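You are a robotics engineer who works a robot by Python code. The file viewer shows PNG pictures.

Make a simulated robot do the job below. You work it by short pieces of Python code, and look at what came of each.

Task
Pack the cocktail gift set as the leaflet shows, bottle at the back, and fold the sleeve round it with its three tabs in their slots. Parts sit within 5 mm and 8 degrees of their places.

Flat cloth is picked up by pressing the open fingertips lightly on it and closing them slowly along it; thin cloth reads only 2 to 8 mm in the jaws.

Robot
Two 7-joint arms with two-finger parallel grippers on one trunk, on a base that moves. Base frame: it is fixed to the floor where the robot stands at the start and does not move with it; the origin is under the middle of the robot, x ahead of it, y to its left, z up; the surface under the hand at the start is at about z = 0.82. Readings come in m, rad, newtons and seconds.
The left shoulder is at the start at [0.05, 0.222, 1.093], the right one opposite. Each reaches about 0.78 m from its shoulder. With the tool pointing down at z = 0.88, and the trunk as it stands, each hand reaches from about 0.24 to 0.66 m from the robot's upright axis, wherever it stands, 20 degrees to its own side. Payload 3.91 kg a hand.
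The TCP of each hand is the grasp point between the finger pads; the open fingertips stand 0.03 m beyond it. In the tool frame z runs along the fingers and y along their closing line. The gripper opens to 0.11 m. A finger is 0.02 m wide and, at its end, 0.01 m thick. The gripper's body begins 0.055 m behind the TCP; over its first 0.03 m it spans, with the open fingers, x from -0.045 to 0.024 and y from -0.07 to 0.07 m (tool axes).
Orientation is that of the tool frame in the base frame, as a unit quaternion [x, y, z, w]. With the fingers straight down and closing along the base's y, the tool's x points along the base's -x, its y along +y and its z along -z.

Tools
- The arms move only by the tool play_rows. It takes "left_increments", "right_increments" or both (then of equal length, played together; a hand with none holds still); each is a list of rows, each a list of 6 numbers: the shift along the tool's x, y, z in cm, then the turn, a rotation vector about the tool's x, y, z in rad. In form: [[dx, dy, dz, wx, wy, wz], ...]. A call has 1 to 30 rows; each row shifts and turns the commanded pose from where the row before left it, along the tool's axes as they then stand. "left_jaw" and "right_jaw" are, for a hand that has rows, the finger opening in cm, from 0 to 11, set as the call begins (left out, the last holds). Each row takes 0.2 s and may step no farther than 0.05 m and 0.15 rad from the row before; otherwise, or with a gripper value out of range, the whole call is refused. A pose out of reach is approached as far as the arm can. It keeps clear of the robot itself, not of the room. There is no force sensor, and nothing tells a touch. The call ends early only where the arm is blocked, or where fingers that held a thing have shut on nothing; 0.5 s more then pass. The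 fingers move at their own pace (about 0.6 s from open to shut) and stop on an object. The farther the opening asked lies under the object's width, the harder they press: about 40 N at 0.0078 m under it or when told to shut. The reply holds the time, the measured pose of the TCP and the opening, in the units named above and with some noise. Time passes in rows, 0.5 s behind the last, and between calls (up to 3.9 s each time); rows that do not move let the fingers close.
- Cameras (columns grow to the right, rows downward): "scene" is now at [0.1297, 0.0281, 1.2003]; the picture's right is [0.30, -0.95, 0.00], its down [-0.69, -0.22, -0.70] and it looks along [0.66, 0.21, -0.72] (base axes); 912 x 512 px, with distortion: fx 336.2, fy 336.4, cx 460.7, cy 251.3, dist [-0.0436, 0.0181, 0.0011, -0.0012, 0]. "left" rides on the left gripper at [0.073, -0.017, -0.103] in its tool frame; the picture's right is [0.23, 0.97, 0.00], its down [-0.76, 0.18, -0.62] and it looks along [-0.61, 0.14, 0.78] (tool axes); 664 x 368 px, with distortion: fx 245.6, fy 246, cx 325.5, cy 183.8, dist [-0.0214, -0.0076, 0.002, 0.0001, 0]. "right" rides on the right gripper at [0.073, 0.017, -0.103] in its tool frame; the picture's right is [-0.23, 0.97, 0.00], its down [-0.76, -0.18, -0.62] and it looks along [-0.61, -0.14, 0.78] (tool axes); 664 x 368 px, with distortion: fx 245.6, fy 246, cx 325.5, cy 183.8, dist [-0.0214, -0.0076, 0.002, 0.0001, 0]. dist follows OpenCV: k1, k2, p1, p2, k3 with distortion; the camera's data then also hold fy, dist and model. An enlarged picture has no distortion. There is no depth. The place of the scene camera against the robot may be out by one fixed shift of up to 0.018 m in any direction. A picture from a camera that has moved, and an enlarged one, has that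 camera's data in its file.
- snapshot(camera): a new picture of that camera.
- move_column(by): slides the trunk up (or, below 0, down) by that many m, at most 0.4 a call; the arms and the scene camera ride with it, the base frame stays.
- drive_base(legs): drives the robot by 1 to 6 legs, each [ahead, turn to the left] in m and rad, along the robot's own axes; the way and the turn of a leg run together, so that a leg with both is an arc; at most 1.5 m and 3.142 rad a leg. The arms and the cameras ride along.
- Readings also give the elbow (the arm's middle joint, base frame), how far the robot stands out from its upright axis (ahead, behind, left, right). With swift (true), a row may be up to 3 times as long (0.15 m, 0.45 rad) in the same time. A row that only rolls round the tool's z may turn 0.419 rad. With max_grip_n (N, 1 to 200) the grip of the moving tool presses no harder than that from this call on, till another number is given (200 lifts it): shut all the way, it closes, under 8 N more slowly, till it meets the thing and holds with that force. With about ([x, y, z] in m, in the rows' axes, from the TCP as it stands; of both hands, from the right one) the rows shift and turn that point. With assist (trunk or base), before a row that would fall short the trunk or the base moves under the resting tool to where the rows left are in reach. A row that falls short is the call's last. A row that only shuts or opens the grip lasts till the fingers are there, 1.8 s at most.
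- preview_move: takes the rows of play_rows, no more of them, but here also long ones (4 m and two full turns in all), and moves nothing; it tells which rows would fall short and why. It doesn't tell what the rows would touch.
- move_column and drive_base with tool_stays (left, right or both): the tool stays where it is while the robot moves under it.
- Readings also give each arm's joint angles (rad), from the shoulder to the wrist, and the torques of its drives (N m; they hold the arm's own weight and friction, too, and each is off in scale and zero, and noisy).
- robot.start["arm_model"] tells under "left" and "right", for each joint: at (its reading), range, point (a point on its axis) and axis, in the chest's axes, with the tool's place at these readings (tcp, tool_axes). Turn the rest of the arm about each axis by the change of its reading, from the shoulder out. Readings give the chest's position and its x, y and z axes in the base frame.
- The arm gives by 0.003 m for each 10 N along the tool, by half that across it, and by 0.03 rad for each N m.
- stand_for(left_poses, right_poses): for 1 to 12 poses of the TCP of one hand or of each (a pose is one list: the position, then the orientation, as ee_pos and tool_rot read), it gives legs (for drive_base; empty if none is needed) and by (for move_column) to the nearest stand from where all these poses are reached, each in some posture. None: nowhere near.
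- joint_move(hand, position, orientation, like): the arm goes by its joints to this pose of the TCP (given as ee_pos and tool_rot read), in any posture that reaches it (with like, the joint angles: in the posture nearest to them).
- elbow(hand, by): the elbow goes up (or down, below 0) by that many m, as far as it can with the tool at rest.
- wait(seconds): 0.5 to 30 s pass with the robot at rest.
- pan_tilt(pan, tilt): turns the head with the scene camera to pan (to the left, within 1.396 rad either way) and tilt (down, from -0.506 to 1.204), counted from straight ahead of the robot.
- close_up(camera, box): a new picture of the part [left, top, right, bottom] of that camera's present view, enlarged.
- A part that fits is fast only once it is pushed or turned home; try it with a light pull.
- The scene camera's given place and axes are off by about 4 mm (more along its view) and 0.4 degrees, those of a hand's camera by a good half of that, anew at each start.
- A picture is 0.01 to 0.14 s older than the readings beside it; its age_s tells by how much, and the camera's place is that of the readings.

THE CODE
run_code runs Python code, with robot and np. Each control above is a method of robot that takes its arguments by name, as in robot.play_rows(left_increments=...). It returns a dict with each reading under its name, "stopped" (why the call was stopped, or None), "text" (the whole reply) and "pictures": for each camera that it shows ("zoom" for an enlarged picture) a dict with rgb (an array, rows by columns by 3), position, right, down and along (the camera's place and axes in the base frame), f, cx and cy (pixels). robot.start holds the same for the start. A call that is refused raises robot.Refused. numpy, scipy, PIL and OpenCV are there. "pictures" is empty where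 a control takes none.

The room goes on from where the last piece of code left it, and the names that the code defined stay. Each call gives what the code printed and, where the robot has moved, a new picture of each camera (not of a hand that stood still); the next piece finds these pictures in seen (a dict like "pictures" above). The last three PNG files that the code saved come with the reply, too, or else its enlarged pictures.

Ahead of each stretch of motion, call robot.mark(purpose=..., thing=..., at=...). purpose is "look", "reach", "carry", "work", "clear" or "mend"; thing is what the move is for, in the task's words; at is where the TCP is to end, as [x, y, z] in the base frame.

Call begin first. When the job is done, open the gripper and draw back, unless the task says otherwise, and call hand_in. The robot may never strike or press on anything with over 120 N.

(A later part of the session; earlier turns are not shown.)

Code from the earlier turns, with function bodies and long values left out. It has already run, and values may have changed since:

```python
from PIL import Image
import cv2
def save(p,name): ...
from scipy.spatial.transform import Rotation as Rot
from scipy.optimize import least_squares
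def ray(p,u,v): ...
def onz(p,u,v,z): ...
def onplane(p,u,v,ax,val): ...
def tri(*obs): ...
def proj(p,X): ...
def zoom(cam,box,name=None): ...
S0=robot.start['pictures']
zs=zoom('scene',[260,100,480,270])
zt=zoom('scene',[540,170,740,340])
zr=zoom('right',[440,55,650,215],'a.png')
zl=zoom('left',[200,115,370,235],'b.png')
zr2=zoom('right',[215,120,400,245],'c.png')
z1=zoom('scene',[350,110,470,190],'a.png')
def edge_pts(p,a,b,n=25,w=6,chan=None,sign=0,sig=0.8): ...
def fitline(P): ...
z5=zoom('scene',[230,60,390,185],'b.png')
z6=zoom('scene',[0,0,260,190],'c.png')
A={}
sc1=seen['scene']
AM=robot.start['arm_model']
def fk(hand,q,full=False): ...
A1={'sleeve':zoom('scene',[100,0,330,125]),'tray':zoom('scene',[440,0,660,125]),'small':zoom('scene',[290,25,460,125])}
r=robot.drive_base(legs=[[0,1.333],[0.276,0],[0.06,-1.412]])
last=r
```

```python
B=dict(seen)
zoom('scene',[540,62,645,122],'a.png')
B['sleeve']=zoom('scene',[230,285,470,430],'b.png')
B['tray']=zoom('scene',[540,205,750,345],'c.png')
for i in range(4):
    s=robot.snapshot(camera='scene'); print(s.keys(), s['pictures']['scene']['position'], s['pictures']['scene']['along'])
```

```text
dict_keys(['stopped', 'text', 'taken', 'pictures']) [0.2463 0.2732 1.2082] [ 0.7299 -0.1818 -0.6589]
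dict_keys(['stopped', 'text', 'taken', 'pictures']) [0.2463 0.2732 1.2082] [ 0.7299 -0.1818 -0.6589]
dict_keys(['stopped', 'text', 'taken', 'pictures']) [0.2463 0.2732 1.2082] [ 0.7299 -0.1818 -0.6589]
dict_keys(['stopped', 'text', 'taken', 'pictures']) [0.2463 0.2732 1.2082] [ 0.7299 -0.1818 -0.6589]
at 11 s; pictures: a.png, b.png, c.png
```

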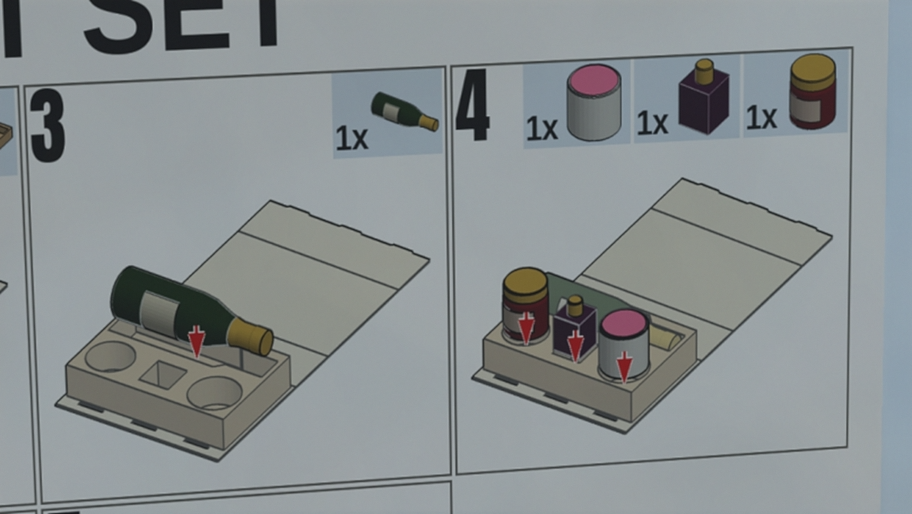

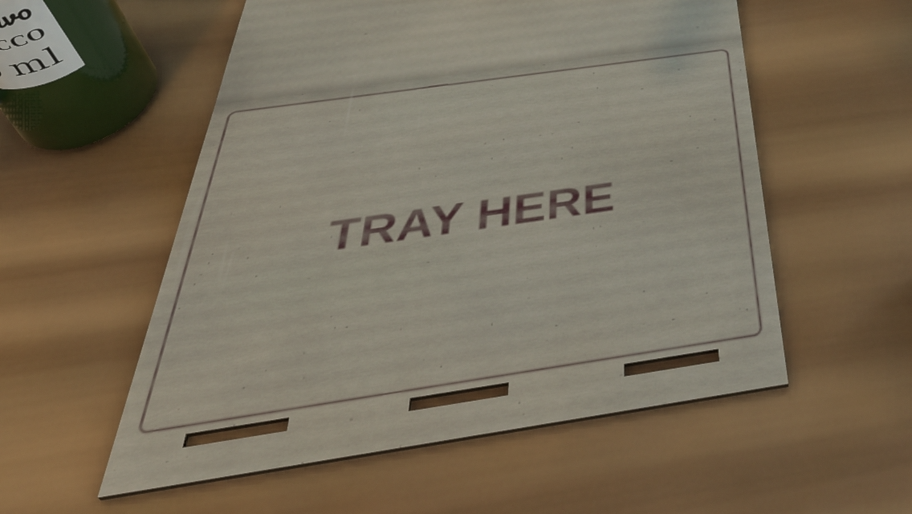

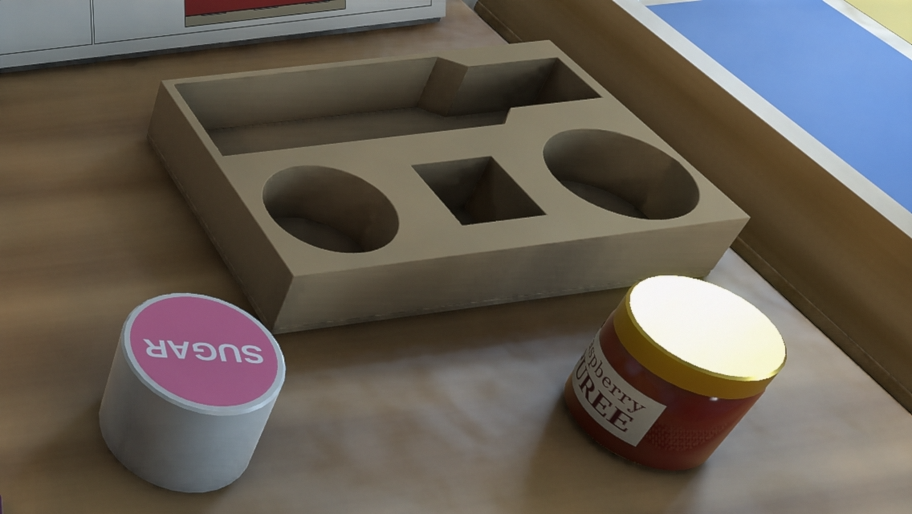

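```python
B['rs']=zoom('right',[275,5,465,160],'a.png')
B['ls']=zoom('left',[0,0,200,150],'b.png')
B['rt']=zoom('right',[55,105,235,240],'c.png')
```

```text
at 11 s; pictures: a.png, b.png, c.png
```

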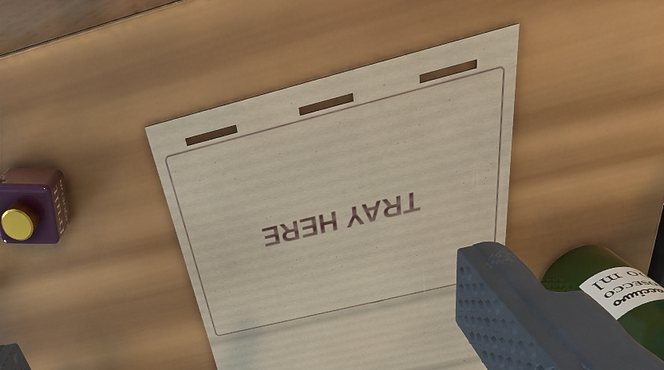

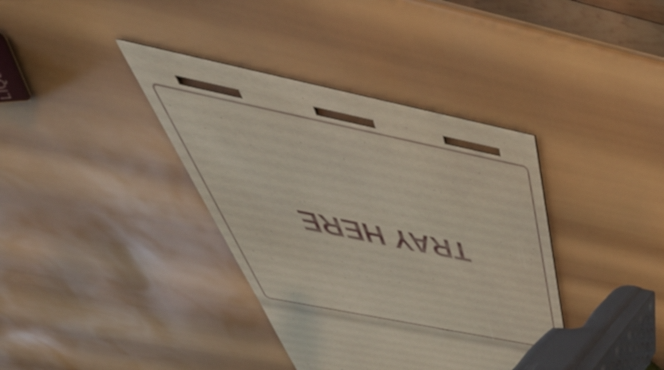

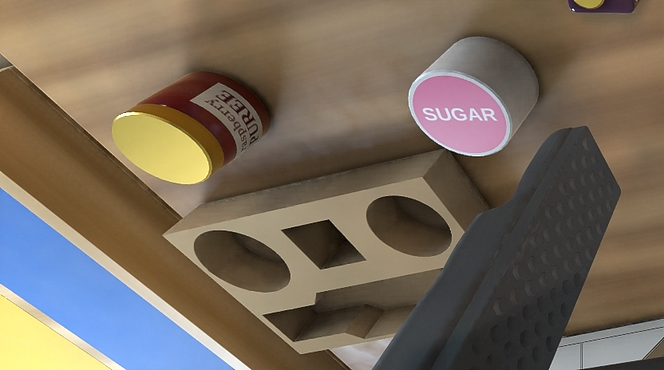

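```python
B['f1']=zoom('scene',[190,160,340,245],'a.png')
B['rf1']=zoom('right',[175,135,285,197]);B['rf2']=zoom('right',[395,95,505,157])
B['lf1']=zoom('left',[160,98,270,160]);B['lf2']=zoom('left',[375,140,485,202])
Image.fromarray(np.vstack([np.hstack([B['rf1']['rgb'],B['rf2']['rgb']]),np.hstack([B['lf1']['rgb'],B['lf2']['rgb']])])).save('b.png')
print(B['rf1']['rgb'].shape)
B['f2']=zoom('scene',[370,150,520,235],'c.png')
def pose(r,h): return np.array(r[h+'_ee_pos'],float),Rot.from_quat(r[h+'_tool_rot']).as_matrix()
for h,ks in (('right',['f1','f2','rf1','rf2']),('left',['lf1','lf2'])):
    P,R=pose(last,h)
    for k in ks: print(k,proj(B[k],[P+R@np.array([a,b,0.03]) for b in(-.055,.055) for a in(-.01,.01)]).round(0).tolist())
```

```text
(370, 664, 3)
f1 [[1489.0, 246.0], [1507.0, 336.0], [577.0, 323.0], [534.0, 424.0]]
f2 [[413.0, 301.0], [431.0, 393.0], [-517.0, 380.0], [-561.0, 482.0]]
rf1 [[467.0, 227.0], [388.0, 77.0], [1464.0, 27.0], [1466.0, -158.0]]
rf2 [[-826.0, 461.0], [-902.0, 314.0], [151.0, 265.0], [152.0, 84.0]]
lf1 [[447.0, 260.0], [448.0, 79.0], [1428.0, 458.0], [1506.0, 311.0]]
lf2 [[-837.0, 10.0], [-836.0, -174.0], [158.0, 210.0], [238.0, 61.0]]
at 11 s; pictures: a.png, b.png, c.png
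```

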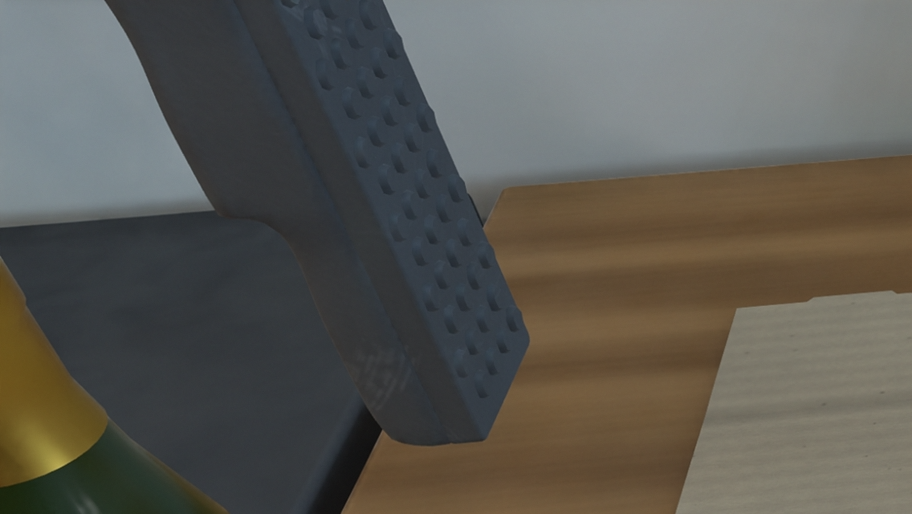

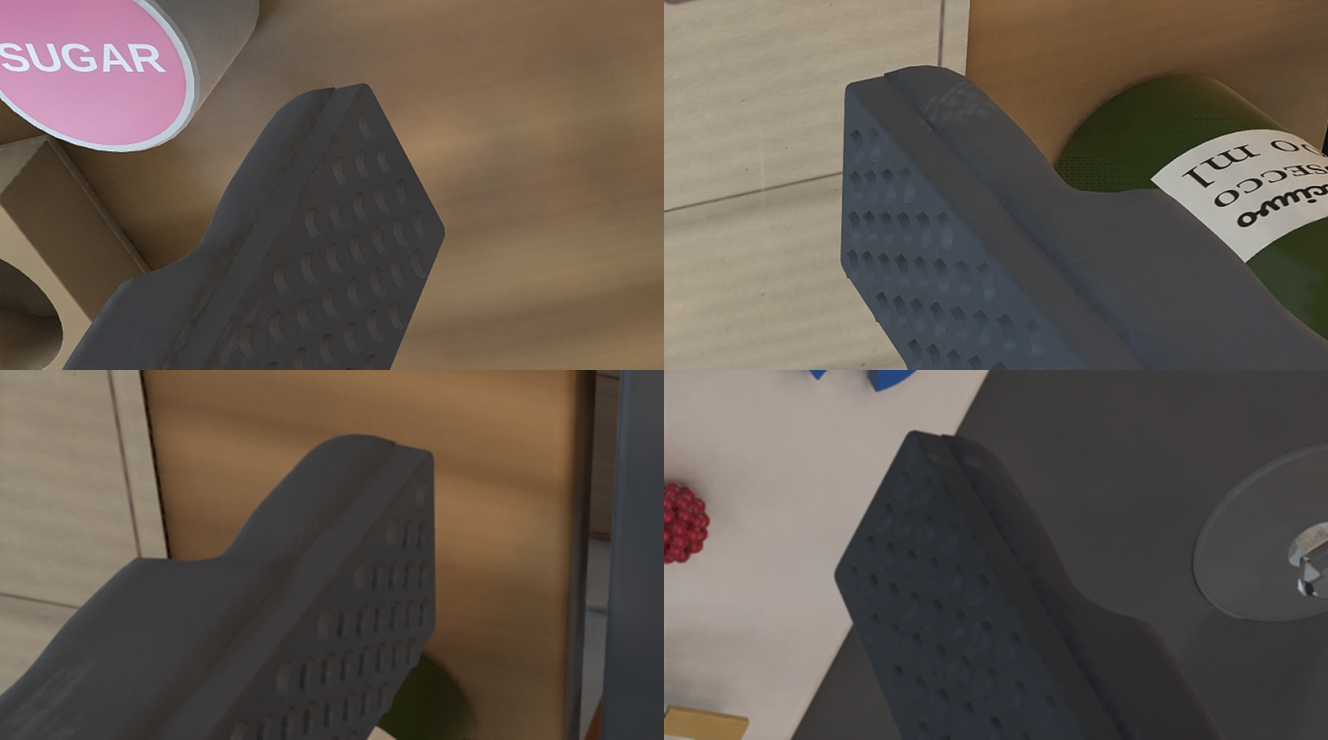

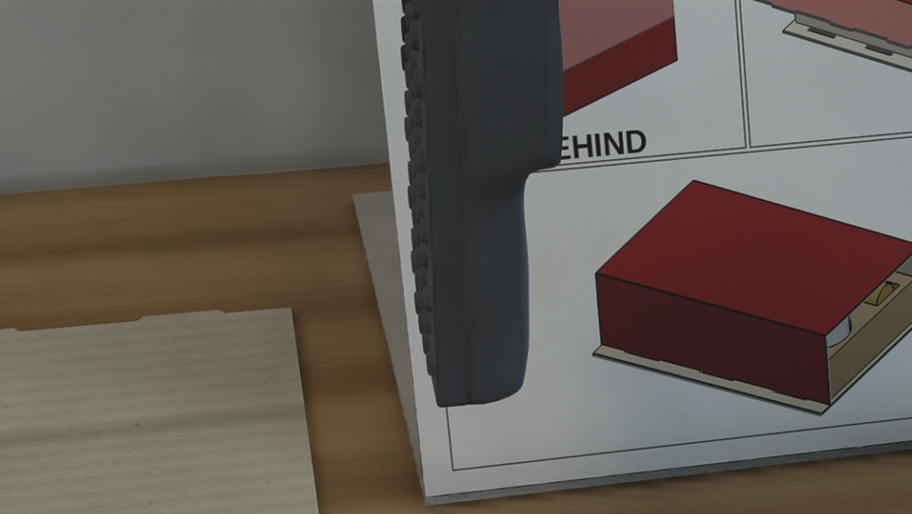

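```python
OBS=[]  # (cam, view, stand, pic, name, u, v)
def add(cam,view,stand,p,d):
    for k,(u,v) in d.items(): OBS.append((cam,view,stand,p,k,u,v))
add('scene','s0',0,zs,{'s_FL':(168,375.5),'s_FR':(497.5,477),'s_sl':(237,376),'s_sm':(339,407),'s_sr':(448,441),'s_oBL':(339,238.5),'s_oBR':(615,309.5),'s_oFL':(200,357),'s_oFR':(505,450),'s_EL':(535,69)})
add('right','r0',0,zr,{'s_FL':(494,52.5),'s_FR':(163,99.5),'s_sl':(423,81),'s_sm':(317,96),'s_sr':(214,111),'s_oBL':(376,239)})
add('left','l0',0,zl,{'s_FL':(541,139),'s_sl':(468,143),'s_sm':(343,109),'s_sr':(209,74),'s_oBL':(450,318),'s_oBR':(134,249)})
add('scene','s1',0,A1['sleeve'],{'s_FL':(61,431),'s_FR':(685,470),'s_sl':(185,407),'s_sm':(384,419.5),'s_sr':(585,431.5),'s_oBL':(255,132),'s_oBR':(777,161.5),'s_oFL':(104,390),'s_oFR':(682,425.5)})
add('scene','s2',1,B['sleeve'],{'s_FL':(98.5,497),'s_FR':(788,383.5),'s_sl':(236,433),'s_sm':(459,397),'s_sr':(671.5,363),'s_oBL':(230,112),'s_oBR':(728,49),'s_oFL':(140,433.5),'s_oFR':(761.5,334)})
add('scene','s2',1,B['f1'],{'s_EL':(737,308)})
add('right','r2',1,B['rs'],{'s_FL':(519.5,23.5),'s_FR':(145,127),'s_sl':(448,71.5),'s_sm':(326,104),'s_sr':(211.5,135.5),'s_oBR':(217,336),'s_oFL':(504,66),'s_oFR':(165,157)})
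add('left','l2',1,B['ls'],{'s_FL':(535,135),'s_FR':(116.5,39.5),'s_sl':(472,146),'s_sm':(345,117),'s_sr':(209,86.5),'s_oBR':(266,297),'s_oFL':(527,167),'s_oFR':(152,84)})
add('scene','s0',0,A['tray6'],{'t_FL':(116,255),'t_FR':(806,431),'t_BL':(175,43),'t_BR':(759,168),'t_qFL':(383,290),'t_qFR':(509,321),'t_qBL':(387.5,217),'t_qBR':(509,245.5),'t_bFL':(165,130),'t_bBL':(185.5,51.5),'t_nFR':(755,246.5),'t_nBR':(745.5,188.5),'t_k1':(572,223),'t_k2':(603,213),'b_FL':(97,326),'b_FR':(745,501)})
add('scene','s1',0,A1['tray'],{'t_FL':(117.5,182),'t_FR':(740,218),'t_qFL':(369,163.5),'t_qFR':(486,170),'t_qBL':(369.5,86),'t_qBR':(482,91.5),'t_bFL':(146,36.5),'t_nFR':(700.5,46),'t_k1':(538,56.5),'t_k2':(565,39.5),'b_FL':(116,275),'b_FR':(696,308)})
add('scene','s2',1,B['tray'],{'t_FL':(294,275.5),'t_FR':(750,217),'t_BL':(162,81),'t_BR':(549,40.5),'t_qFL':(462,225),'t_qFR':(546.5,214.5),'t_qBL':(412,165),'t_qBR':(492,156),'t_bFL':(222.5,155.5),'t_bBL':(174.5,84),'t_nFR':(602,97.5),'t_nBR':(557,57.5),'t_k1':(505,123.5),'t_k2':(510,107.5),'b_FL':(273,334)})
add('right','r0',0,zr2,{'t_FL':(404,173),'b_FL':(402,141),'t_qFL':(274,209),'t_qFR':(213,215.5),'t_qBL':(288,254),'t_qBR':(230,260),'t_bFL':(411,262),'t_nFR':(133.5,303)})
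add('right','r2',1,B['rt'],{'t_FL':(422,177),'t_FR':(163,235.5),'t_qFL':(328,219),'t_qFR':(281,229.5),'t_qBL':(366,260),'t_qBR':(321,269.5),'t_nFR':(263,315.5),'t_BR':(301,354),'b_FL':(444,149)})
# finger pad corners: (cam, view, stand, pic, hand, reading, sx, sy, u, v)
FOBS=[('scene','s2',B['f1'],'right',last,-1,1,530,340),('scene','s2',B['f1'],'right',last,1,1,486,441),('scene','s2',B['f2'],'right',last,1,-1,438,406),
('scene','s0',z1,'right',robot.start,1,1,848,370),
('scene','s0',z6,'left',robot.start,1,1,277,412),('scene','s0',z6,'left',robot.start,-1,1,329,386),
('right',None,B['rf1'],'right',last,-1,-1,446,234),('right',None,B['rf1'],'right',last,1,-1,367,82),('right',None,B['rf2'],'right',last,-1,1,176,266),('right',None,B['rf2'],'right',last,1,1,182,84),
('left',None,B['lf1'],'left',last,-1,-1,436,263),('left',None,B['lf1'],'left',last,1,-1,433,82),('left',None,B['lf2'],'left',last,-1,1,170,205),('left',None,B['lf2'],'left',last,1,1,248,59)]
def corr(p,dt,dw,dworld=None,dwworld=None):
    M=np.array([p['right'],p['down'],p['along']],float).T
    q=dict(p); q['position']=np.array(p['position'])+M@dt+(0 if dworld is None else dworld)
    M=M@Rot.from_rotvec(dw).as_matrix()
    if dwworld is not None: M=Rot.from_rotvec(dwworld).as_matrix()@M
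    q['right'],q['down'],q['along']=M.T; return q
HEAD={0:0.0,1:-0.091}
def Rz(a): return Rot.from_rotvec([0,0,a]).as_matrix()
def solve(verbose=True):
    global CAL,PT,VW
    names=sorted({o[4] for o in OBS}); views=sorted({o[1] for o in OBS}|{o[1] for o in FOBS if o[1]})
    X0=[]
    for n in names:
        o=[a for a in OBS if a[4]==n][0]; X0.append(onz(o[3],o[5],o[6],0.86 if n[0] in 'tT' else .825))
    cams=['scene','left','right']
    def un(x):
        c={k:x[6*i:6*i+6] for i,k in enumerate(cams)}; sh=x[18:21]; st=x[21:24]; fg=x[24:27]; zz=x[27:29]
        v={k:x[29+6*i:35+6*i] for i,k in enumerate(views)}; n0=29+6*len(views)
        return c,sh,st,fg,zz,v,dict(zip(names,x[n0:].reshape(-1,3)))
    def res(x,det=False):
        c,sh,st,fg,zz,v,P=un(x); out=[];cache={};D=[]
        def cp(cam,view,stand,p):
            key=(id(p),view)
            if key not in cache:
                vv=v[view] if view else np.zeros(6)
                cache[key]=corr(p,c[cam][:3],c[cam][3:],vv[:3]+(Rz(HEAD[stand])@sh if cam=='scene' else 0),vv[3:])
            return cache[key]
        R0=Rz(st[2])
        for cam,view,stand,p,k,u,w in OBS:
            X=P[k] if stand==1 else R0@P[k]+np.array([st[0],st[1],0])
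            e=(proj(cp(cam,view,stand,p),X)[0]-(u,w)); out+=list(e/0.7); D.append((view,k,e))
        for cam,view,p,h,rd,sx,sy,u,w in FOBS:
            T,R=pose(rd,h); X=T+R@(np.array([sx*fg[0],sy*(fg[1]-.055+rd[h+'_opening']/2),fg[2]]))
            e=(proj(cp(cam,view,0 if rd is robot.start else 1,p),X)[0]-(u,w)); out+=list(e/(3 if cam=='scene' else 3)); D.append((cam,'f',e))
        for k in cams:
            s=1 if k=='scene' else .6
            out+=list(c[k][:3]/(s*np.array([.0025,.0025,.004])))+list(c[k][3:]/(s*.005))
        out+=list(sh/.008)+list(st/np.array([.002,.002,.003]))+list((fg-[.01,.0565,.03])/[.0003,.001,.0004])
        for k in views: out+=list(v[k]/np.array([.0005]*3+[.0012]*3))
        for k in names:
            if k[0]=='s': out.append((P[k][2]-zz[0])/.0001)
            if k[0]=='t': out.append((P[k][2]-zz[1])/.0001)
            if k[0]=='T': out.append((P[k][2]-zz[1]-.0025)/.0003)
            if k[0]=='b': out.append((P[k][2]-zz[0]+.0025)/.0007)
        return D if det else np.array(out)
    x0=np.r_[np.zeros(24),.01,.0565,.03,.825,.86,np.zeros(6*len(views)),np.ravel(X0)]
    s=least_squares(res,x0,x_scale=.001,loss='soft_l1',f_scale=2,max_nfev=25)
    c,sh,st,fg,zz,v,P=un(s.x); CAL=dict(c,sh=sh,st=st,fg=fg); PT=P; VW=v
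    cov=np.sqrt(np.diag(np.linalg.inv(s.jac.T@s.jac)))
    if verbose:
        print('cost',s.cost,len(s.fun)-len(s.x)); print(CAL,'z',zz,cov[27:29])
        print([(a,b,e.round(1)) for a,b,e in res(s.x,True) if np.abs(e).max()>1.5])
    return P
def C(p,cam,stand=1,view=None):
    vv=VW[view] if view else np.zeros(6)
    q=corr(p,CAL[cam][:3],CAL[cam][3:],vv[:3]+(Rz(HEAD[stand])@CAL['sh'] if cam=='scene' else 0),vv[3:])
    if stand==0:
        st=CAL['st'];Ri=Rz(-st[2]); q['position']=Ri@(q['position']-[st[0],st[1],0])
        for k in('right','down','along'): q[k]=Ri@q[k]
    return q
P=solve()
for k in P: print(k,P[k])
print(VW)
```

```text
cost 65.40904222259599 208
{'scene': array([-0.0009,  0.    ,  0.0011,  0.0017,  0.0042,  0.002 ]), 'left': array([ 0.0002,  0.0002,  0.0002,  0.0014, -0.0016,  0.0069]), 'right': array([-0.0001, -0.0007,  0.0039,  0.002 , -0.    , -0.0004]), 'sh': array([ 0.0071, -0.0005, -0.0035]), 'st': array([-0.0013, -0.0013, -0.0008]), 'fg': array([0.0098, 0.0559, 0.0299])} z [0.8233 0.8564] [0.0009 0.0009]
[('scene', 'f', array([-2.4,  1.3])), ('scene', 'f', array([ 2., -2.])), ('scene', 'f', array([1.8, 6.6])), ('scene', 'f', array([-1.8, -2.6])), ('scene', 'f', array([ 1.3, -2.5])), ('right', 'f', array([0.5, 2.5])), ('right', 'f', array([-0.9, -2.3])), ('left', 'f', array([-0.1, -3. ])), ('left', 'f', array([-1.1,  2.8])), ('left', 'f', array([-1.4,  1.8]))]
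b_FL [ 0.5274 -0.0086  0.8225]
b_FR [ 0.5124 -0.2143  0.8209]
s_EL [0.8719 0.4271 0.8233]
s_FL [0.4533 0.4607 0.8232]
s_FR [0.4362 0.2462 0.8232]
s_oBL [0.6009 0.4424 0.8233]
s_oBR [0.5845 0.241  0.8233]
s_oFL [0.4712 0.4523 0.8233]
s_oFR [0.4554 0.2513 0.8232]
s_sl [0.4638 0.4221 0.8233]
s_sm [0.4581 0.3526 0.8233]
s_sr [0.4526 0.283  0.8233]
t_BL [ 0.6593 -0.019   0.8564]
t_BR [ 0.6431 -0.2244  0.8564]
t_FL [ 0.5281 -0.0082  0.8564]
t_FR [ 0.5115 -0.2137  0.8564]
t_bBL [ 0.6551 -0.0233  0.8564]
t_bFL [ 0.602  -0.019   0.8564]
t_k1 [ 0.5912 -0.1569  0.8564]
t_k2 [ 0.6004 -0.1677  0.8564]
t_nBR [ 0.6294 -0.2177  0.8564]
t_nFR [ 0.5969 -0.2151  0.8564]
t_qBL [ 0.5757 -0.0963  0.8564]
t_qBR [ 0.5727 -0.1352  0.8564]
t_qFL [ 0.5371 -0.0932  0.8564]
t_qFR [ 0.5341 -0.1321  0.8564]
{'l0': array([-0.0004,  0.0001,  0.    ,  0.0002,  0.0005,  0.0004]), 'l2': array([-0.    ,  0.0001,  0.0001, -0.0001,  0.0001, -0.0004]), 'r0': array([ 0.0001, -0.0007,  0.0004, -0.0006, -0.0002, -0.0011]), 'r2': array([-0.0001, -0.    , -0.0006,  0.0004,  0.0004,  0.0001]), 's0': array([-0.0001, -0.0002, -0.0001,  0.0003, -0.0003, -0.0001]), 's1': array([ 0.    ,  0.0002, -0.0001, -0.0003, -0.0001, -0.0003]), 's2': array([ 0.0001,  0.    ,  0.0002, -0.0001,  0.0004,  0.0002])}
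at 11 s; pictures: none, as the robot has not moved
```

```python
O=np.mean([P[k] for k in('s_oBL','s_oBR','s_oFL','s_oFR')],0); O[2]=0
d=P['s_EL']-P['s_FL']; YAW=np.arctan2(d[1],d[0]); print(O,np.degrees(YAW))
RW=Rz(YAW)
def W(u,v,z): return O+RW@np.array([u,v,z],float)
def Wi(X): return (np.array(X,float)-O)@RW
for k in P: print(k,Wi(P[k]))
TC=np.mean([P[k] for k in('t_BL','t_BR','t_FL','t_FR')],0); print('tray c',Wi(TC))
for k in P:
    if k[0]=='t': print(k,Wi(P[k])-Wi(TC))
def ortho(p,z,u0,u1,v0,v1,s=4000,grid=0.01):
    us=np.arange(u1,u0,-1/s); vs=np.arange(v1,v0,-1/s)
    V,U=np.meshgrid(vs,us); X=O+np.stack([U,V,np.full_like(U,z)],-1).reshape(-1,3)@RW.T
    px=proj(p,X).reshape(*U.shape,2).astype(np.float32)
    im=cv2.remap(p['rgb'],px[...,0],px[...,1],cv2.INTER_CUBIC).copy()
    if grid:
        ov=im.copy()
        for u in np.arange(np.ceil(u0/grid),u1/grid):
            y=int(round((u1-u*grid)*s)); cv2.line(ov,(0,y),(im.shape[1],y),(0,255,255),1)
        for v in np.arange(np.ceil(v0/grid),v1/grid):
            x=int(round((v1-v*grid)*s)); cv2.line(ov,(x,0),(x,im.shape[0]),(0,255,255),1)
        im=cv2.addWeighted(im,.8,ov,.2,0)
        for u in np.arange(np.ceil(u0/grid),u1/grid): cv2.putText(im,str(int(round(u*grid*1000))),(2,int((u1-u*grid)*s)+4),0,.35,(255,255,0),1)
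        for v in np.arange(np.ceil(v0/grid),v1/grid): cv2.putText(im,str(int(round(v*grid*1000))),(int((v1-v*grid)*s)-12,10),0,.35,(255,255,0),1)
    return im
def fitcircle(p,z,c,r,n=48,w=5,angs=None):
    for it in range(3):
        pts=[]
        for a in (np.linspace(0,2*np.pi,n,endpoint=False) if angs is None else angs):
            e=[proj(p,[c[0]+r*np.cos(a+k),c[1]+r*np.sin(a+k),z])[0] for k in(-.01,.01)]
            q=edge_pts(p,e[0],e[1],n=1,w=w)[0]; pts.append(onz(p,*q,z)[:2])
        pts=np.array(pts)
        s=least_squares(lambda x:np.linalg.norm(pts-x[:2],axis=1)-x[2],[c[0],c[1],r],loss='cauchy',f_scale=.0002); c=s.x[:2]; r=s.x[2]; w=3
    return np.r_[c,z],r,np.median(np.abs(s.fun))
pa=C(A['tray6'],'scene',0,'s0'); pb=C(B['tray'],'scene',1,'s2')
for nm,uv,r0 in (('jar pocket',(236,217),.025),('sugar pocket',(672,322),.029)):
    c,r,e=fitcircle(pa,.8564,onz(pa,*uv,.8564),r0,n=24,w=8); print(nm,Wi(c)-Wi(TC),r,e)
B['full']=zoom('scene',[220,190,480,335])
Image.fromarray(ortho(C(B['full'],'scene',1,'s2'),.8233,.04,.36,-.2,.14,s=2500)).save('a.png')
Image.fromarray(ortho(C(B['sleeve'],'scene',1,'s2'),.8233,-.095,.08,-.12,.12,s=4500)).save('b.png')
B['small']=zoom('scene',[465,278,635,385],'c.png')
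```

```text
[0.528  0.3467 0.    ] -4.582246084883684
b_FL [ 0.0277 -0.3543  0.8225]
b_FR [ 0.0292 -0.5605  0.8209]
s_EL [0.3363 0.1076 0.8233]
s_FL [-0.0836  0.1076  0.8232]
s_FR [-0.0835 -0.1076  0.8232]
s_oBL [0.065  0.1012 0.8233]
s_oBR [ 0.0648 -0.1009  0.8233]
s_oFL [-0.065   0.1007  0.8233]
s_oFR [-0.0648 -0.101   0.8232]
s_sl [-0.07    0.07    0.8233]
s_sm [-0.0701  0.0002  0.8233]
s_sr [-0.0701 -0.0696  0.8233]
t_BL [ 0.1601 -0.3541  0.8564]
t_BR [ 0.1603 -0.5601  0.8564]
t_FL [ 0.0284 -0.3538  0.8564]
t_FR [ 0.0283 -0.56    0.8564]
t_bBL [ 0.1562 -0.3587  0.8564]
t_bFL [ 0.1029 -0.3587  0.8564]
t_k1 [ 0.1032 -0.497   0.8564]
t_k2 [ 0.1133 -0.507   0.8564]
t_nBR [ 0.1461 -0.5545  0.8564]
t_nFR [ 0.1135 -0.5546  0.8564]
t_qBL [ 0.0829 -0.4378  0.8564]
t_qBR [ 0.083  -0.4768  0.8564]
t_qFL [ 0.0442 -0.4378  0.8564]
t_qFR [ 0.0443 -0.4768  0.8564]
tray c [ 0.0943 -0.457   0.8564]
t_BL [0.0658 0.1029 0.    ]
t_BR [ 0.0661 -0.1032 -0.    ]
t_FL [-0.0658  0.1032  0.    ]
t_FR [-0.066 -0.103 -0.   ]
t_bBL [0.0619 0.0982 0.    ]
t_bFL [ 0.0086  0.0983 -0.    ]
t_k1 [ 0.0089 -0.04    0.    ]
t_k2 [ 0.019  -0.0501 -0.    ]
t_nBR [ 0.0518 -0.0975 -0.    ]
t_nFR [ 0.0192 -0.0976 -0.    ]
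t_qBL [-0.0114  0.0192  0.    ]
t_qBR [-0.0113 -0.0198  0.    ]
t_qFL [-0.0501  0.0191  0.    ]
t_qFR [-0.05   -0.0198 -0.    ]
jar pocket [-0.0307  0.0686 -0.    ] 0.027382603985263015 7.13637706164158e-05
sugar pocket [-0.0307 -0.0688 -0.    ] 0.030374097606923264 5.0521707645613534e-05
at 11 s; pictures: a.png, b.png, c.png
```

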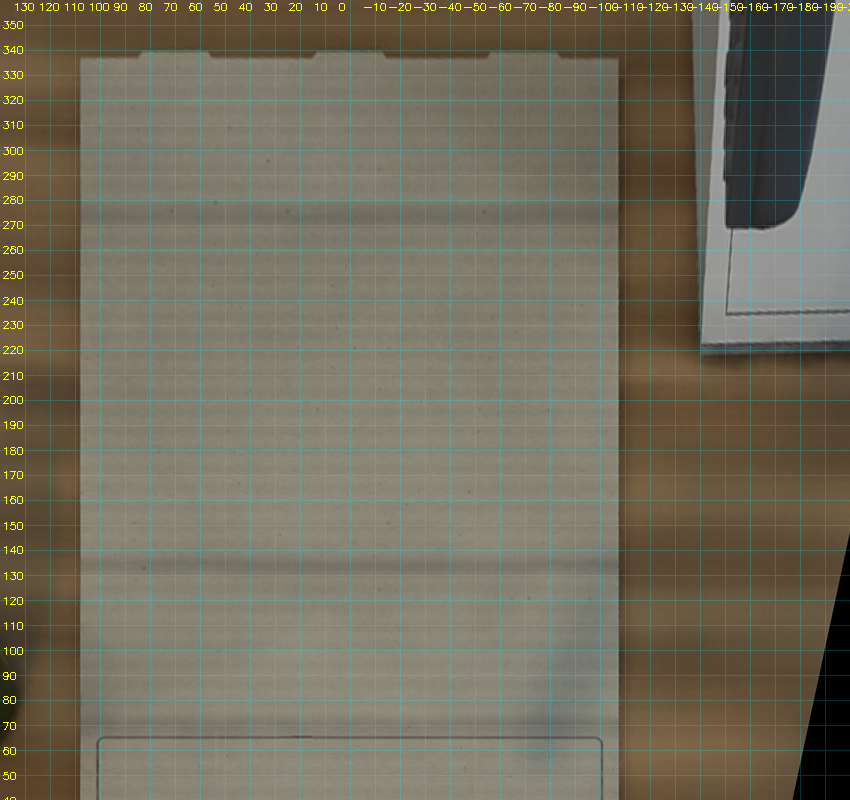

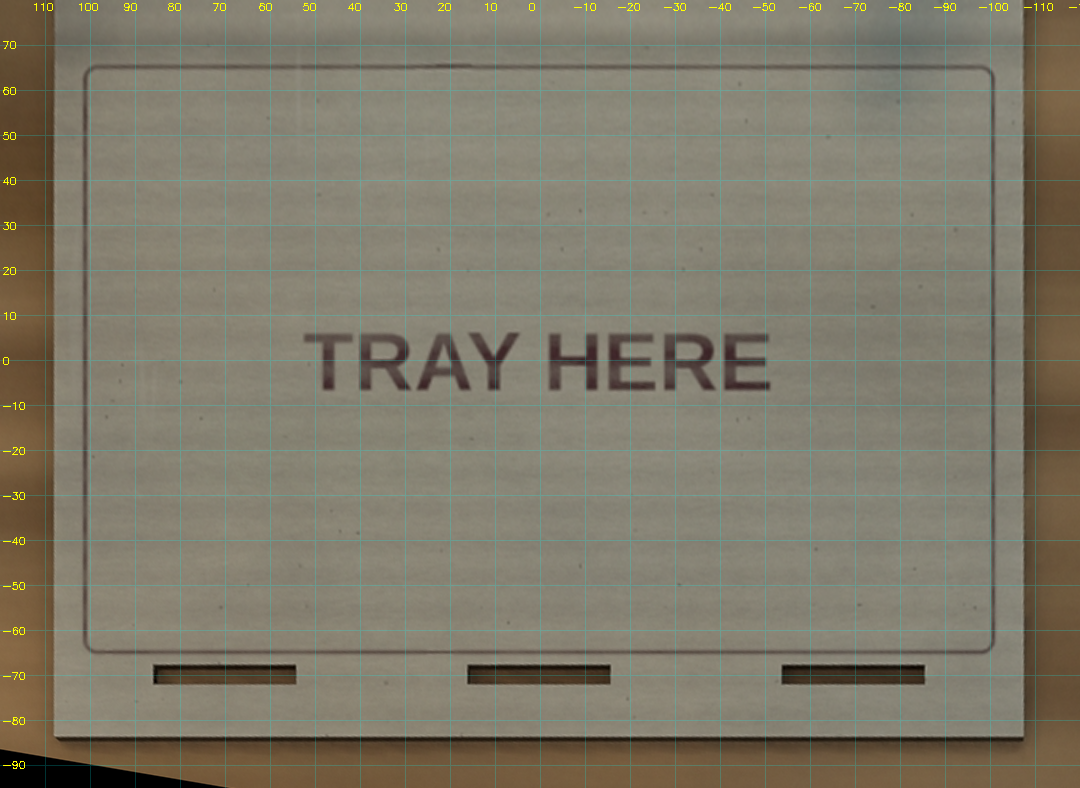

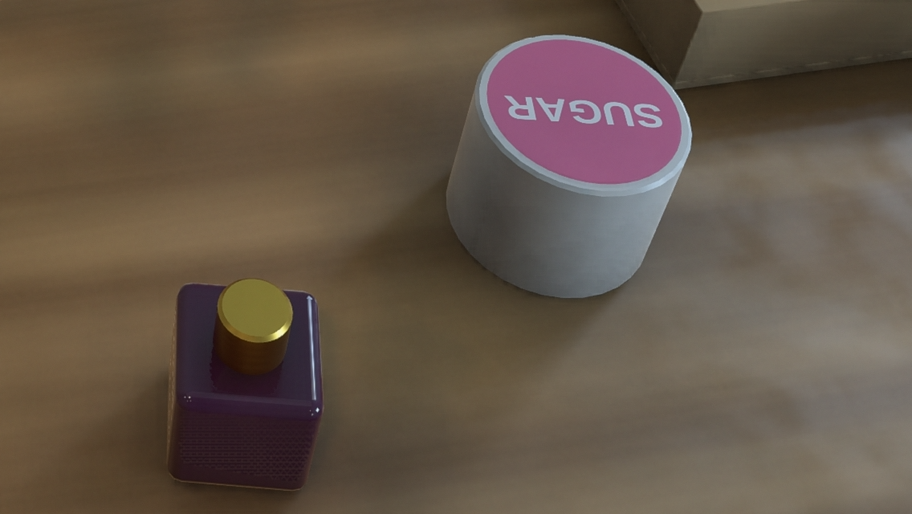

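```python
sa=C(A['small'],'scene',0,'s0'); sa1=C(A1['small'],'scene',0,'s1'); sb=C(B['small'],'scene',1,'s2'); ja=C(A['jar'],'scene',0,'s0'); ja1=C(A1['tray'],'scene',0,'s1')
def multi_circle(views,z0,r0,w=6):
    c0=onz(views[0][0],*views[0][1],z0); z=z0
    for it in range(2):
        obs=[];rs=[]
        for p,uv in views:
            c,r,e=fitcircle(p,z,onz(p,*uv,z) if it==0 else X,r0,n=20,w=w); obs.append((p,*proj(p,c)[0])); rs.append((round(r,4),round(e,5)))
        X,er=tri(*obs); z=X[2]
    return X,er,rs
SUG=multi_circle([(sa,(686,178)),(sb,(583,111)),(sa1,(665,146))],.872,.0257,w=4); print('sugar',SUG,Wi(SUG[0]))
JAR=multi_circle([(ja,(490,183)),(pb,(704,325)),(ja1,(507,293))],.875,.024); print('jar',JAR,Wi(JAR[0]))
CAP=multi_circle([(sa,(174,176)),(sb,(255,307)),(sa1,(185,244))],.875,.007,w=3); print('cap',CAP,Wi(CAP[0]))
# outer radii from silhouettes
def silh(p,uv,c):
    o,d=ray(p,*uv); n=np.array([-d[1],d[0]]);n/=np.linalg.norm(n); return round(float((np.array(c[:2])-o[:2])@n),4)
print('sugar r',silh(sa,(553,250),SUG[0]),silh(sa,(795,270),SUG[0]),silh(sb,(462,140),SUG[0]),silh(sb,(667,205),SUG[0]))
print('jar r',silh(ja1,(400,372),JAR[0]),silh(ja1,(555,400),JAR[0]),silh(ja1,(419,300),JAR[0]),silh(ja1,(585,328),JAR[0]))
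print('bitters corner',tri((sa,190,297),(sb,319,411),(sa1,237,368)),tri((sa,82,238),(sb,179,399),(sa1,120,331)),tri((sa,273,219),(sb,314,296),(sa1,298,274)))
for uv in((170,481),(303,491)): print('bit bottom',Wi(onz(sb,*uv,.8212)))
for uv in((196,405),(280,325),(91,345)): print('bit bottom',Wi(onz(sa,*uv,.8212)))
def onW(p,uv,ax,val):
    o,d=ray(p,*uv); o=Wi(o); d=d@RW; return o+d*(val-o[ax])/d[ax]
print('bottle pocket floor',onW(pb,(415,107),0,.1562),onW(pb,(300,119),0,.1562),onW(pa,(533,197),0,.1562),onW(pa,(250,133),0,.1562),onW(pb,(452,115),0,.1461))
print('jar floor',onW(pa,(205,231),0,.0636+.0274),'sugar',onW(pa,(610,324),0,.0636+.03))
B['bot']=zoom('scene',[110,190,310,335],'a.png')
Image.fromarray(ortho(sb,.8605,-.10,-.03,-.235,-.155,s=8000)).save('b.png')
B['neck']=zoom('scene',[610,205,720,270],'c.png')
```

```text
sugar (array([0.4938, 0.0543, 0.8691]), [0.0002, 0.0002, 0.0], [(np.float64(0.0258), np.float64(1e-05)), (np.float64(0.0258), np.float64(2e-05)), (np.float64(0.0258), np.float64(1e-05))]) [-0.0108 -0.2942  0.8691]
jar (array([ 0.4552, -0.1245,  0.8753]), [0.0002, 0.0003, 0.0005], [(np.float64(0.0244), np.float64(2e-05)), (np.float64(0.0244), np.float64(3e-05)), (np.float64(0.0254), np.float64(5e-05))]) [-0.0349 -0.4756  0.8753]
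cap (array([0.452, 0.166, 0.876]), [0.0001, 0.0002, 0.0001], [(np.float64(0.008), np.float64(5e-05)), (np.float64(0.008), np.float64(4e-05)), (np.float64(0.0079), np.float64(2e-05))]) [-0.0613 -0.1863  0.876 ]
sugar r -0.0288 0.0291 -0.0282 0.029
jar r -0.025 0.0252 -0.0251 0.0252
bitters corner (array([0.4314, 0.1558, 0.8591]), [0.0005, 0.0001, 0.0006]) (array([0.4434, 0.1867, 0.8581]), [0.0003, 0.0001, 0.0004]) (array([0.4612, 0.1451, 0.8595]), [0.0002, 0.0003, 0.0001])
bit bottom [-0.073  -0.1659  0.8212]
bit bottom [-0.0813 -0.1986  0.8212]
bit bottom [-0.0808 -0.198   0.8212]
bit bottom [-0.0492 -0.2065  0.8212]
bit bottom [-0.0728 -0.1658  0.8212]
bottle pocket floor [ 0.1562 -0.4961  0.825 ] [ 0.1562 -0.4329  0.8255] [ 0.1562 -0.4971  0.8256] [ 0.1562 -0.3918  0.8255] [ 0.1461 -0.51    0.8259]
jar floor [ 0.091  -0.383   0.8243] sugar [ 0.0936 -0.5218  0.8251]
at 11 s; pictures: a.png, b.png, c.png
```

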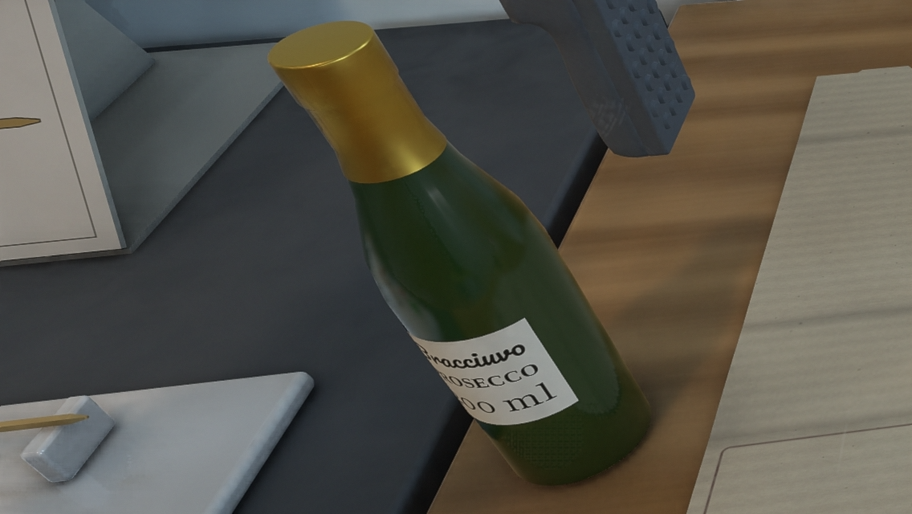

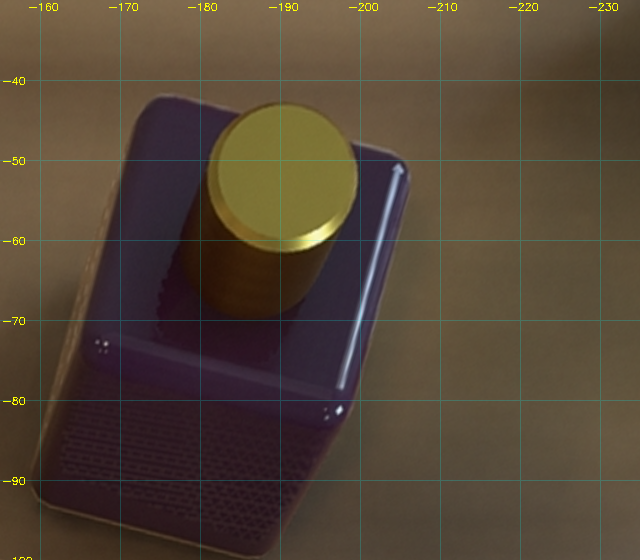

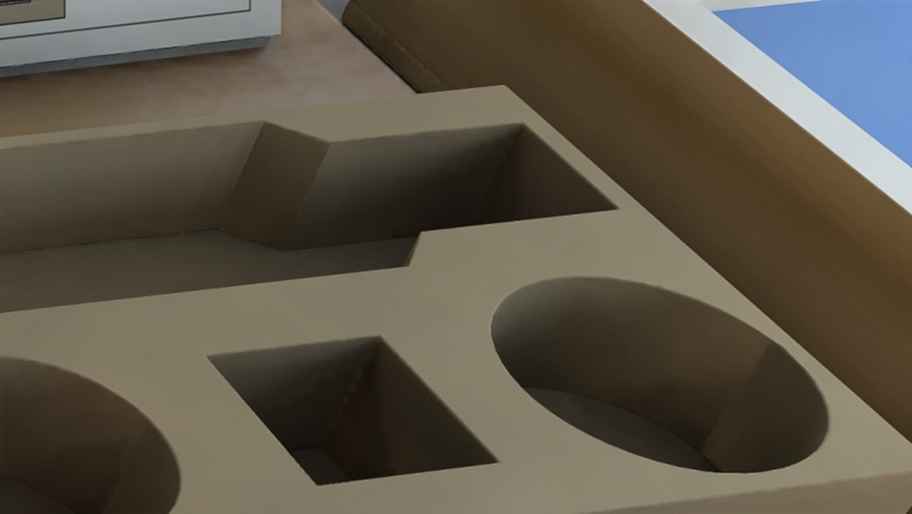

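```python
ba=C(A['bottle'],'scene',0,'s0'); bb=C(B['bot'],'scene',1,'s2')
X,e=tri((ba,328,48),(bb,321,44)); print(X,e,Wi(X)); BOT=X
print(silh(ba,(412,432),X),silh(ba,(505,380),X),silh(bb,(500,450),X),silh(bb,(615,355),X))
def height_on(p,uv,c,r):
    o,d=ray(p,*uv); a=d[:2]@d[:2]; b=2*d[:2]@(o[:2]-c[:2]); cc=(o[:2]-c[:2])@(o[:2]-c[:2])-r*r
    t=(-b-np.sqrt(max(b*b-4*a*cc,0)))/2/a; Q=o+t*d; w=Wi(Q)-Wi(c); return round(Q[2]-.821,4),round(np.degrees(np.arctan2(w[1],w[0])))
for uv in((615,355),(560,252),(545,227),(520,198),(480,168),(448,143),(410,95),(385,50)): print(uv,silh(bb,uv,X),height_on(bb,uv,X,0))
print('label edge',height_on(bb,(526,318),X,.0245),height_on(bb,(578,400),X,.0245),'mid',height_on(bb,(452,378),X,.0245))
print('jar label',height_on(pb,(665,405),JAR[0],.025),height_on(pb,(592,395),JAR[0],.025))
zoom('scene',[600,64,642,88],'a.png'); zoom('scene',[590,88,632,116],'b.png')
# leaflet plane
sc2=C(B['scene'],'scene',1,'s2'); sc0=C(S0['scene'],'scene',0,'s0')
print('leaflet foot',Wi(onz(sc2,440,233,.821)),Wi(onz(sc2,644,211,.821)))
print(Wi(tri((sc2,592,118),(sc0,662,88))[0]), Wi(tri((sc2,545,171),(sc0,588,133))[0]))
```

```text
[0.6238 0.4995 1.0101] [0.0002, 0.0002] [0.0833 0.1599 1.0101]
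-0.0247 0.0255 -0.0257 0.024
(615, 355) 0.024 (np.float64(0.0311), -57)
(560, 252) 0.026 (np.float64(0.0868), -57)
(545, 227) 0.0259 (np.float64(0.0993), -57)
(520, 198) 0.0239 (np.float64(0.1143), -57)
(480, 168) 0.0183 (np.float64(0.1309), -56)
(448, 143) 0.0143 (np.float64(0.1438), -56)
(410, 95) 0.0125 (np.float64(0.1643), -56)
(385, 50) 0.0133 (np.float64(0.1812), -56)
label edge (np.float64(0.0829), -132) (np.float64(0.0385), -133) mid (np.float64(0.0597), 139)
jar label (np.float64(0.033), 133) (np.float64(0.0159), 84)
leaflet foot [ 0.2224 -0.1405  0.821 ] [ 0.227  -0.5604  0.821 ]
[ 0.3208 -0.448   0.9842] [ 0.2717 -0.3487  0.9056]
at 11 s; pictures: a.png, b.png
```

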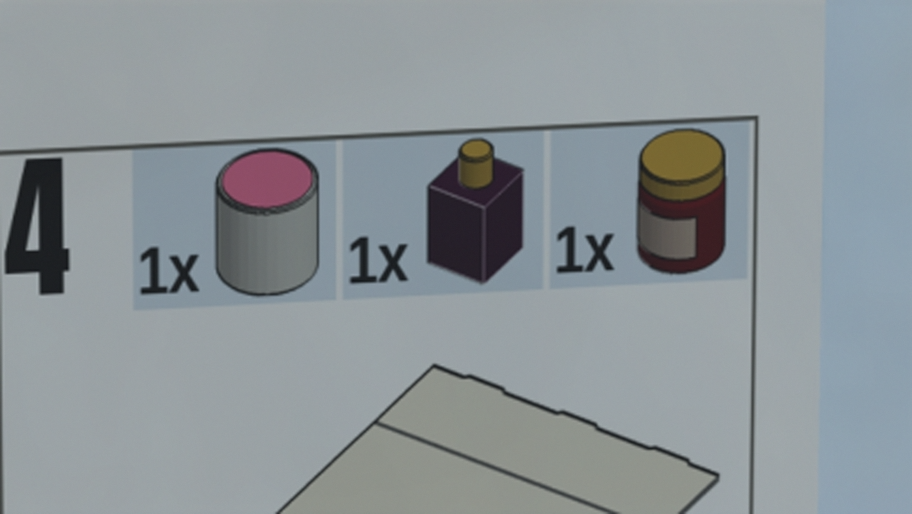

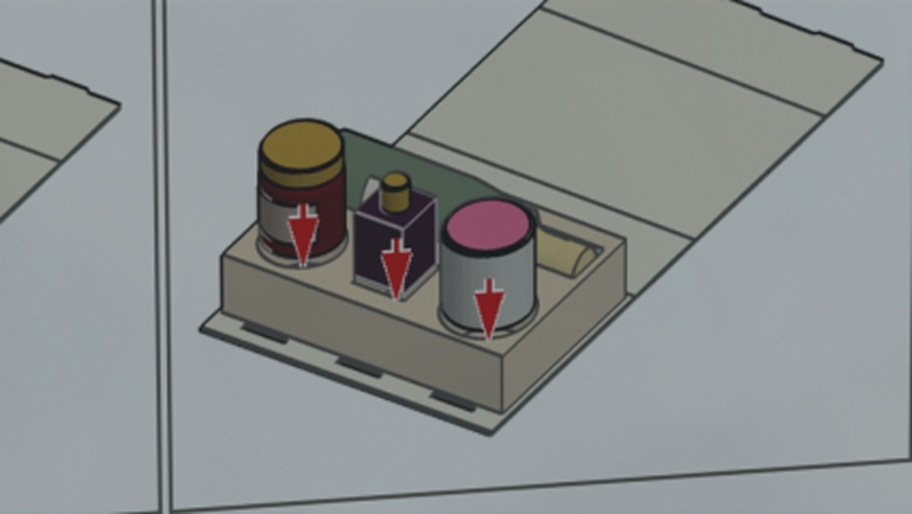

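```python
from scipy.spatial.transform import Slerp
from scipy.ndimage import gaussian_filter1d
def Rdown(psi_deg):
    a=np.radians(psi_deg); x=np.array([np.cos(a),np.sin(a),0]); z=np.array([0,0,-1.]); return RW@np.array([x,np.cross(z,x),z]).T
def RWrot(axis,deg): return Rot.from_rotvec(RW@np.array(axis,float)*np.radians(deg)).as_matrix()
CMD={h:pose(last,h) for h in('left','right')}
def dense(start,wps,vmax,wmax,blend):
    Ps=[start[0]];Rs=[start[1]]
    for P_,R_ in wps:
        P0,R0=Ps[-1],Rs[-1]; rv=Rot.from_matrix(R0.T@R_).as_rotvec()
        n=max(2,int(max(np.linalg.norm(P_-P0)/.001,np.linalg.norm(rv)/.004)))
        for f in np.linspace(0,1,n+1)[1:]: Ps.append(P0+(P_-P0)*f); Rs.append(R0@Rot.from_rotvec(rv*f).as_matrix())
    Ps=np.array(Ps); Q=Rot.from_matrix(np.array(Rs)).as_quat()
    for i in range(1,len(Q)):
        if Q[i]@Q[i-1]<0: Q[i]*=-1
    if blend and len(wps)>1:
        k=min(len(Ps)-1,int(4*blend*1000)); Z=np.hstack([Ps,Q]); Zp=np.vstack([2*Z[0]-Z[k:0:-1],Z,2*Z[-1]-Z[-2:-k-2:-1]])
        Z=gaussian_filter1d(Zp,blend*1000,axis=0,radius=k)[k:-k]; Ps,Q=Z[:,:3],Z[:,3:]
    RR=Rot.from_quat(Q)
    c=np.maximum(np.linalg.norm(np.diff(Ps,axis=0),axis=1)/vmax,(RR[:-1].inv()*RR[1:]).magnitude()/wmax)+1e-9
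    return Ps,RR,np.r_[0,np.cumsum(c)]
def profile(total,n=None,ramp=2):
    m=n or 1
    while True:
        w=np.minimum(1,np.minimum(np.arange(1,m+1),np.arange(m,0,-1))/(ramp+1))
        if n or w.sum()>=total: return np.cumsum(w)/w.sum()
        m+=1
def sample(D,f):
    Ps,RR,s=D; t=np.clip(f*s[-1],0,s[-1]); R_=Slerp(s,RR)(t).as_matrix()
    return [(np.array([np.interp(x,s,Ps[:,i]) for i in range(3)]),R_[j]) for j,x in enumerate(t)]
def torows(start,poses):
    P0,R0=start; rows=[]
    for P_,R_ in poses:
        rows.append([float(x) for x in np.r_[R0.T@(P_-P0)*100,Rot.from_matrix(R0.T@R_).as_rotvec()]]); P0,R0=P_,R_
    return rows
def plan(left=None,right=None,v=.04,w=.135,blend=.012,ramp=2):
    D={h:dense(CMD[h],x,v,w,blend) for h,x in(('left',left),('right',right)) if x}
    f=profile(max(d[2][-1] for d in D.values()),ramp=ramp)
    return {h:sample(d,f) for h,d in D.items()}
def show(r,hs=('left','right')):
    for h in hs:
        T,R=pose(r,h); print(h,'W',Wi(T),'err mm',((T-CMD[h][0])@RW*1000).round(1),'rot err deg',np.degrees(Rot.from_matrix(R@CMD[h][1].T).as_rotvec()@RW).round(2),'open',r[h+'_opening'],'\n   q',r[h+'_joint angles'],'tau',r[h+'_joint torques'],'elbow',Wi(r[h+'_elbow']))
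    print('t',r['t'],'chest',r['chest position'],'stopped',r['stopped'])
def play(poses,jaw={},quiet=False,**kw):
    global last
    n=len(next(iter(poses.values())))
    for i in range(0,n,30):
        a={h+'_increments':torows(CMD[h],p[i:i+30]) for h,p in poses.items()}
        a.update({h+'_jaw':j for h,j in jaw.items()})
        r=robot.play_rows(**a,**kw); last=r
        for h,p in poses.items(): CMD[h]=p[i:i+30][-1]
        if r['stopped']:
            print(r['text']); show(r,poses.keys())
            for h in poses: CMD[h]=pose(r,h)
            raise RuntimeError('stopped: '+str(r['stopped']))
    if not quiet: print(n,'rows'); show(r,poses.keys())
    return r
def go(left=None,right=None,jaw={},v=.04,w=.135,blend=.012,ramp=2,**kw): return play(plan(left,right,v,w,blend,ramp),jaw,**kw)
def grip(jaw,n=1,**kw): return play({h:[CMD[h]]*n for h in jaw},jaw,**kw)
def prev(poses):
    r=robot.preview_move(**{h+'_increments':torows(CMD[h],p) for h,p in poses.items()}); print(r['text']); return r
tc=Wi(TC); Rt=Rdown(90)
pl=plan(right=[(W(tc[0]-.0013,tc[1]+.03,.98),Rdown(95)),(W(tc[0]-.0013,tc[1],.915),Rt)],blend=.02)
print(len(pl['right'])); prev(pl)
prev({'right':[(W(tc[0],tc[1],.915),Rt),(W(tc[0],tc[1],.866),Rt),(W(tc[0],tc[1],.96),Rt),(W(0,0,.96),Rt),(W(0,0,.868),Rt)]})
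```

```text
15
every row is in reach
every row is in reach
at 11 s; pictures: scene
```

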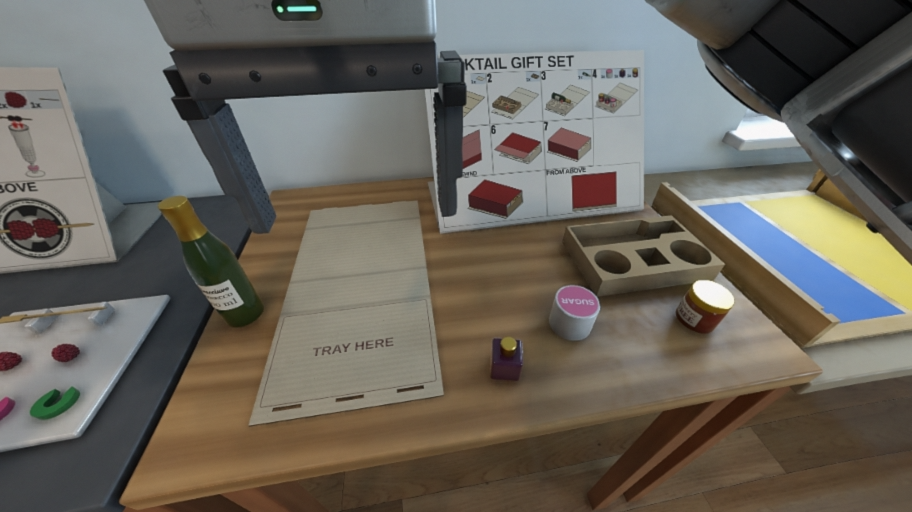

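```python
robot.mark(purpose="reach",thing="tray",at=W(tc[0]-.0013,tc[1],.8664).tolist())
r=play(pl,jaw={'right':4.2},max_grip_n=30)
def overlay(p,polys,col=(0,255,0),name=None):
    im=p['rgb'].copy()
    for L in polys:
        px=proj(p,L)
        if len(px)==1: cv2.drawMarker(im,tuple(int(round(a)) for a in px[0]),col,cv2.MARKER_CROSS,9,1)
        else: cv2.polylines(im,[(px*16).round().astype(np.int32)],False,col,1,cv2.LINE_AA,4)
    if name: Image.fromarray(im).save(name)
    return im
def rect(u0,u1,v0,v1,z): return [W(u0,v0,z),W(u1,v0,z),W(u1,v1,z),W(u0,v1,z),W(u0,v0,z)]
def circ(u,v,z,r): return [W(u+r*np.cos(a),v+r*np.sin(a),z) for a in np.linspace(0,2*np.pi,41)]
def traypoly(u,v,z): return [rect(u-.066,u+.066,v-.103,v+.103,z),rect(u-.05,u-.0113,v-.0196,v+.0193,z),circ(u-.0307,v+.0686,z,.0274),circ(u-.0307,v-.0688,z,.0304),rect(u+.0087,u+.0619,v-.04,v+.0982,z)]
def fingpoly(r,h):
    T,R=pose(r,h); o=r[h+'_opening']/2+.0009
    return [[T+R@np.array(a) for a in([-.0098,s*o,0],[-.0098,s*o,.03],[.0098,s*o,.03],[.0098,s*o,0])] for s in(-1,1)]
def zoom_at(cam,X,half,name=None):
    p=robot.snapshot(camera=cam)['pictures'][cam]; c=proj(C(p,cam),X)[0]; H,Wd=p['rgb'].shape[:2]; hh=half*H/Wd
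    c=np.clip(c,[half,hh],[Wd-half,H-hh])
    raw=zoom(cam,[c[0]-half,c[1]-hh,c[0]+half,c[1]+hh],name); q=C(raw,cam); q['raw']=raw; return q
p1=zoom_at('right',TC,200); overlay(p1,traypoly(*tc)+fingpoly(r,'right'),name='a.png')
p2=zoom_at('scene',TC+[0,0,.02],100); overlay(p2,traypoly(*tc)+fingpoly(r,'right'),name='b.png')
```

```text
15 rows
right W [ 0.0918 -0.4572  0.9137] err mm [-1.2 -0.2 -1.3] rot err deg [ 0.4   0.26 -0.04] open 0.0419 
   q [1.669, 0.976, -1.688, 1.342, -1.501, 1.55, -1.222] tau [12.53, -0.45, 4.93, -0.58, -0.04, -0.15, -0.01] elbow [-0.1862 -0.5426  1.1059]
t 14.8 chest [0.1108, 0.3017, 1.0931] stopped None
at 15 s; pictures: scene, right, a.png, b.png
```

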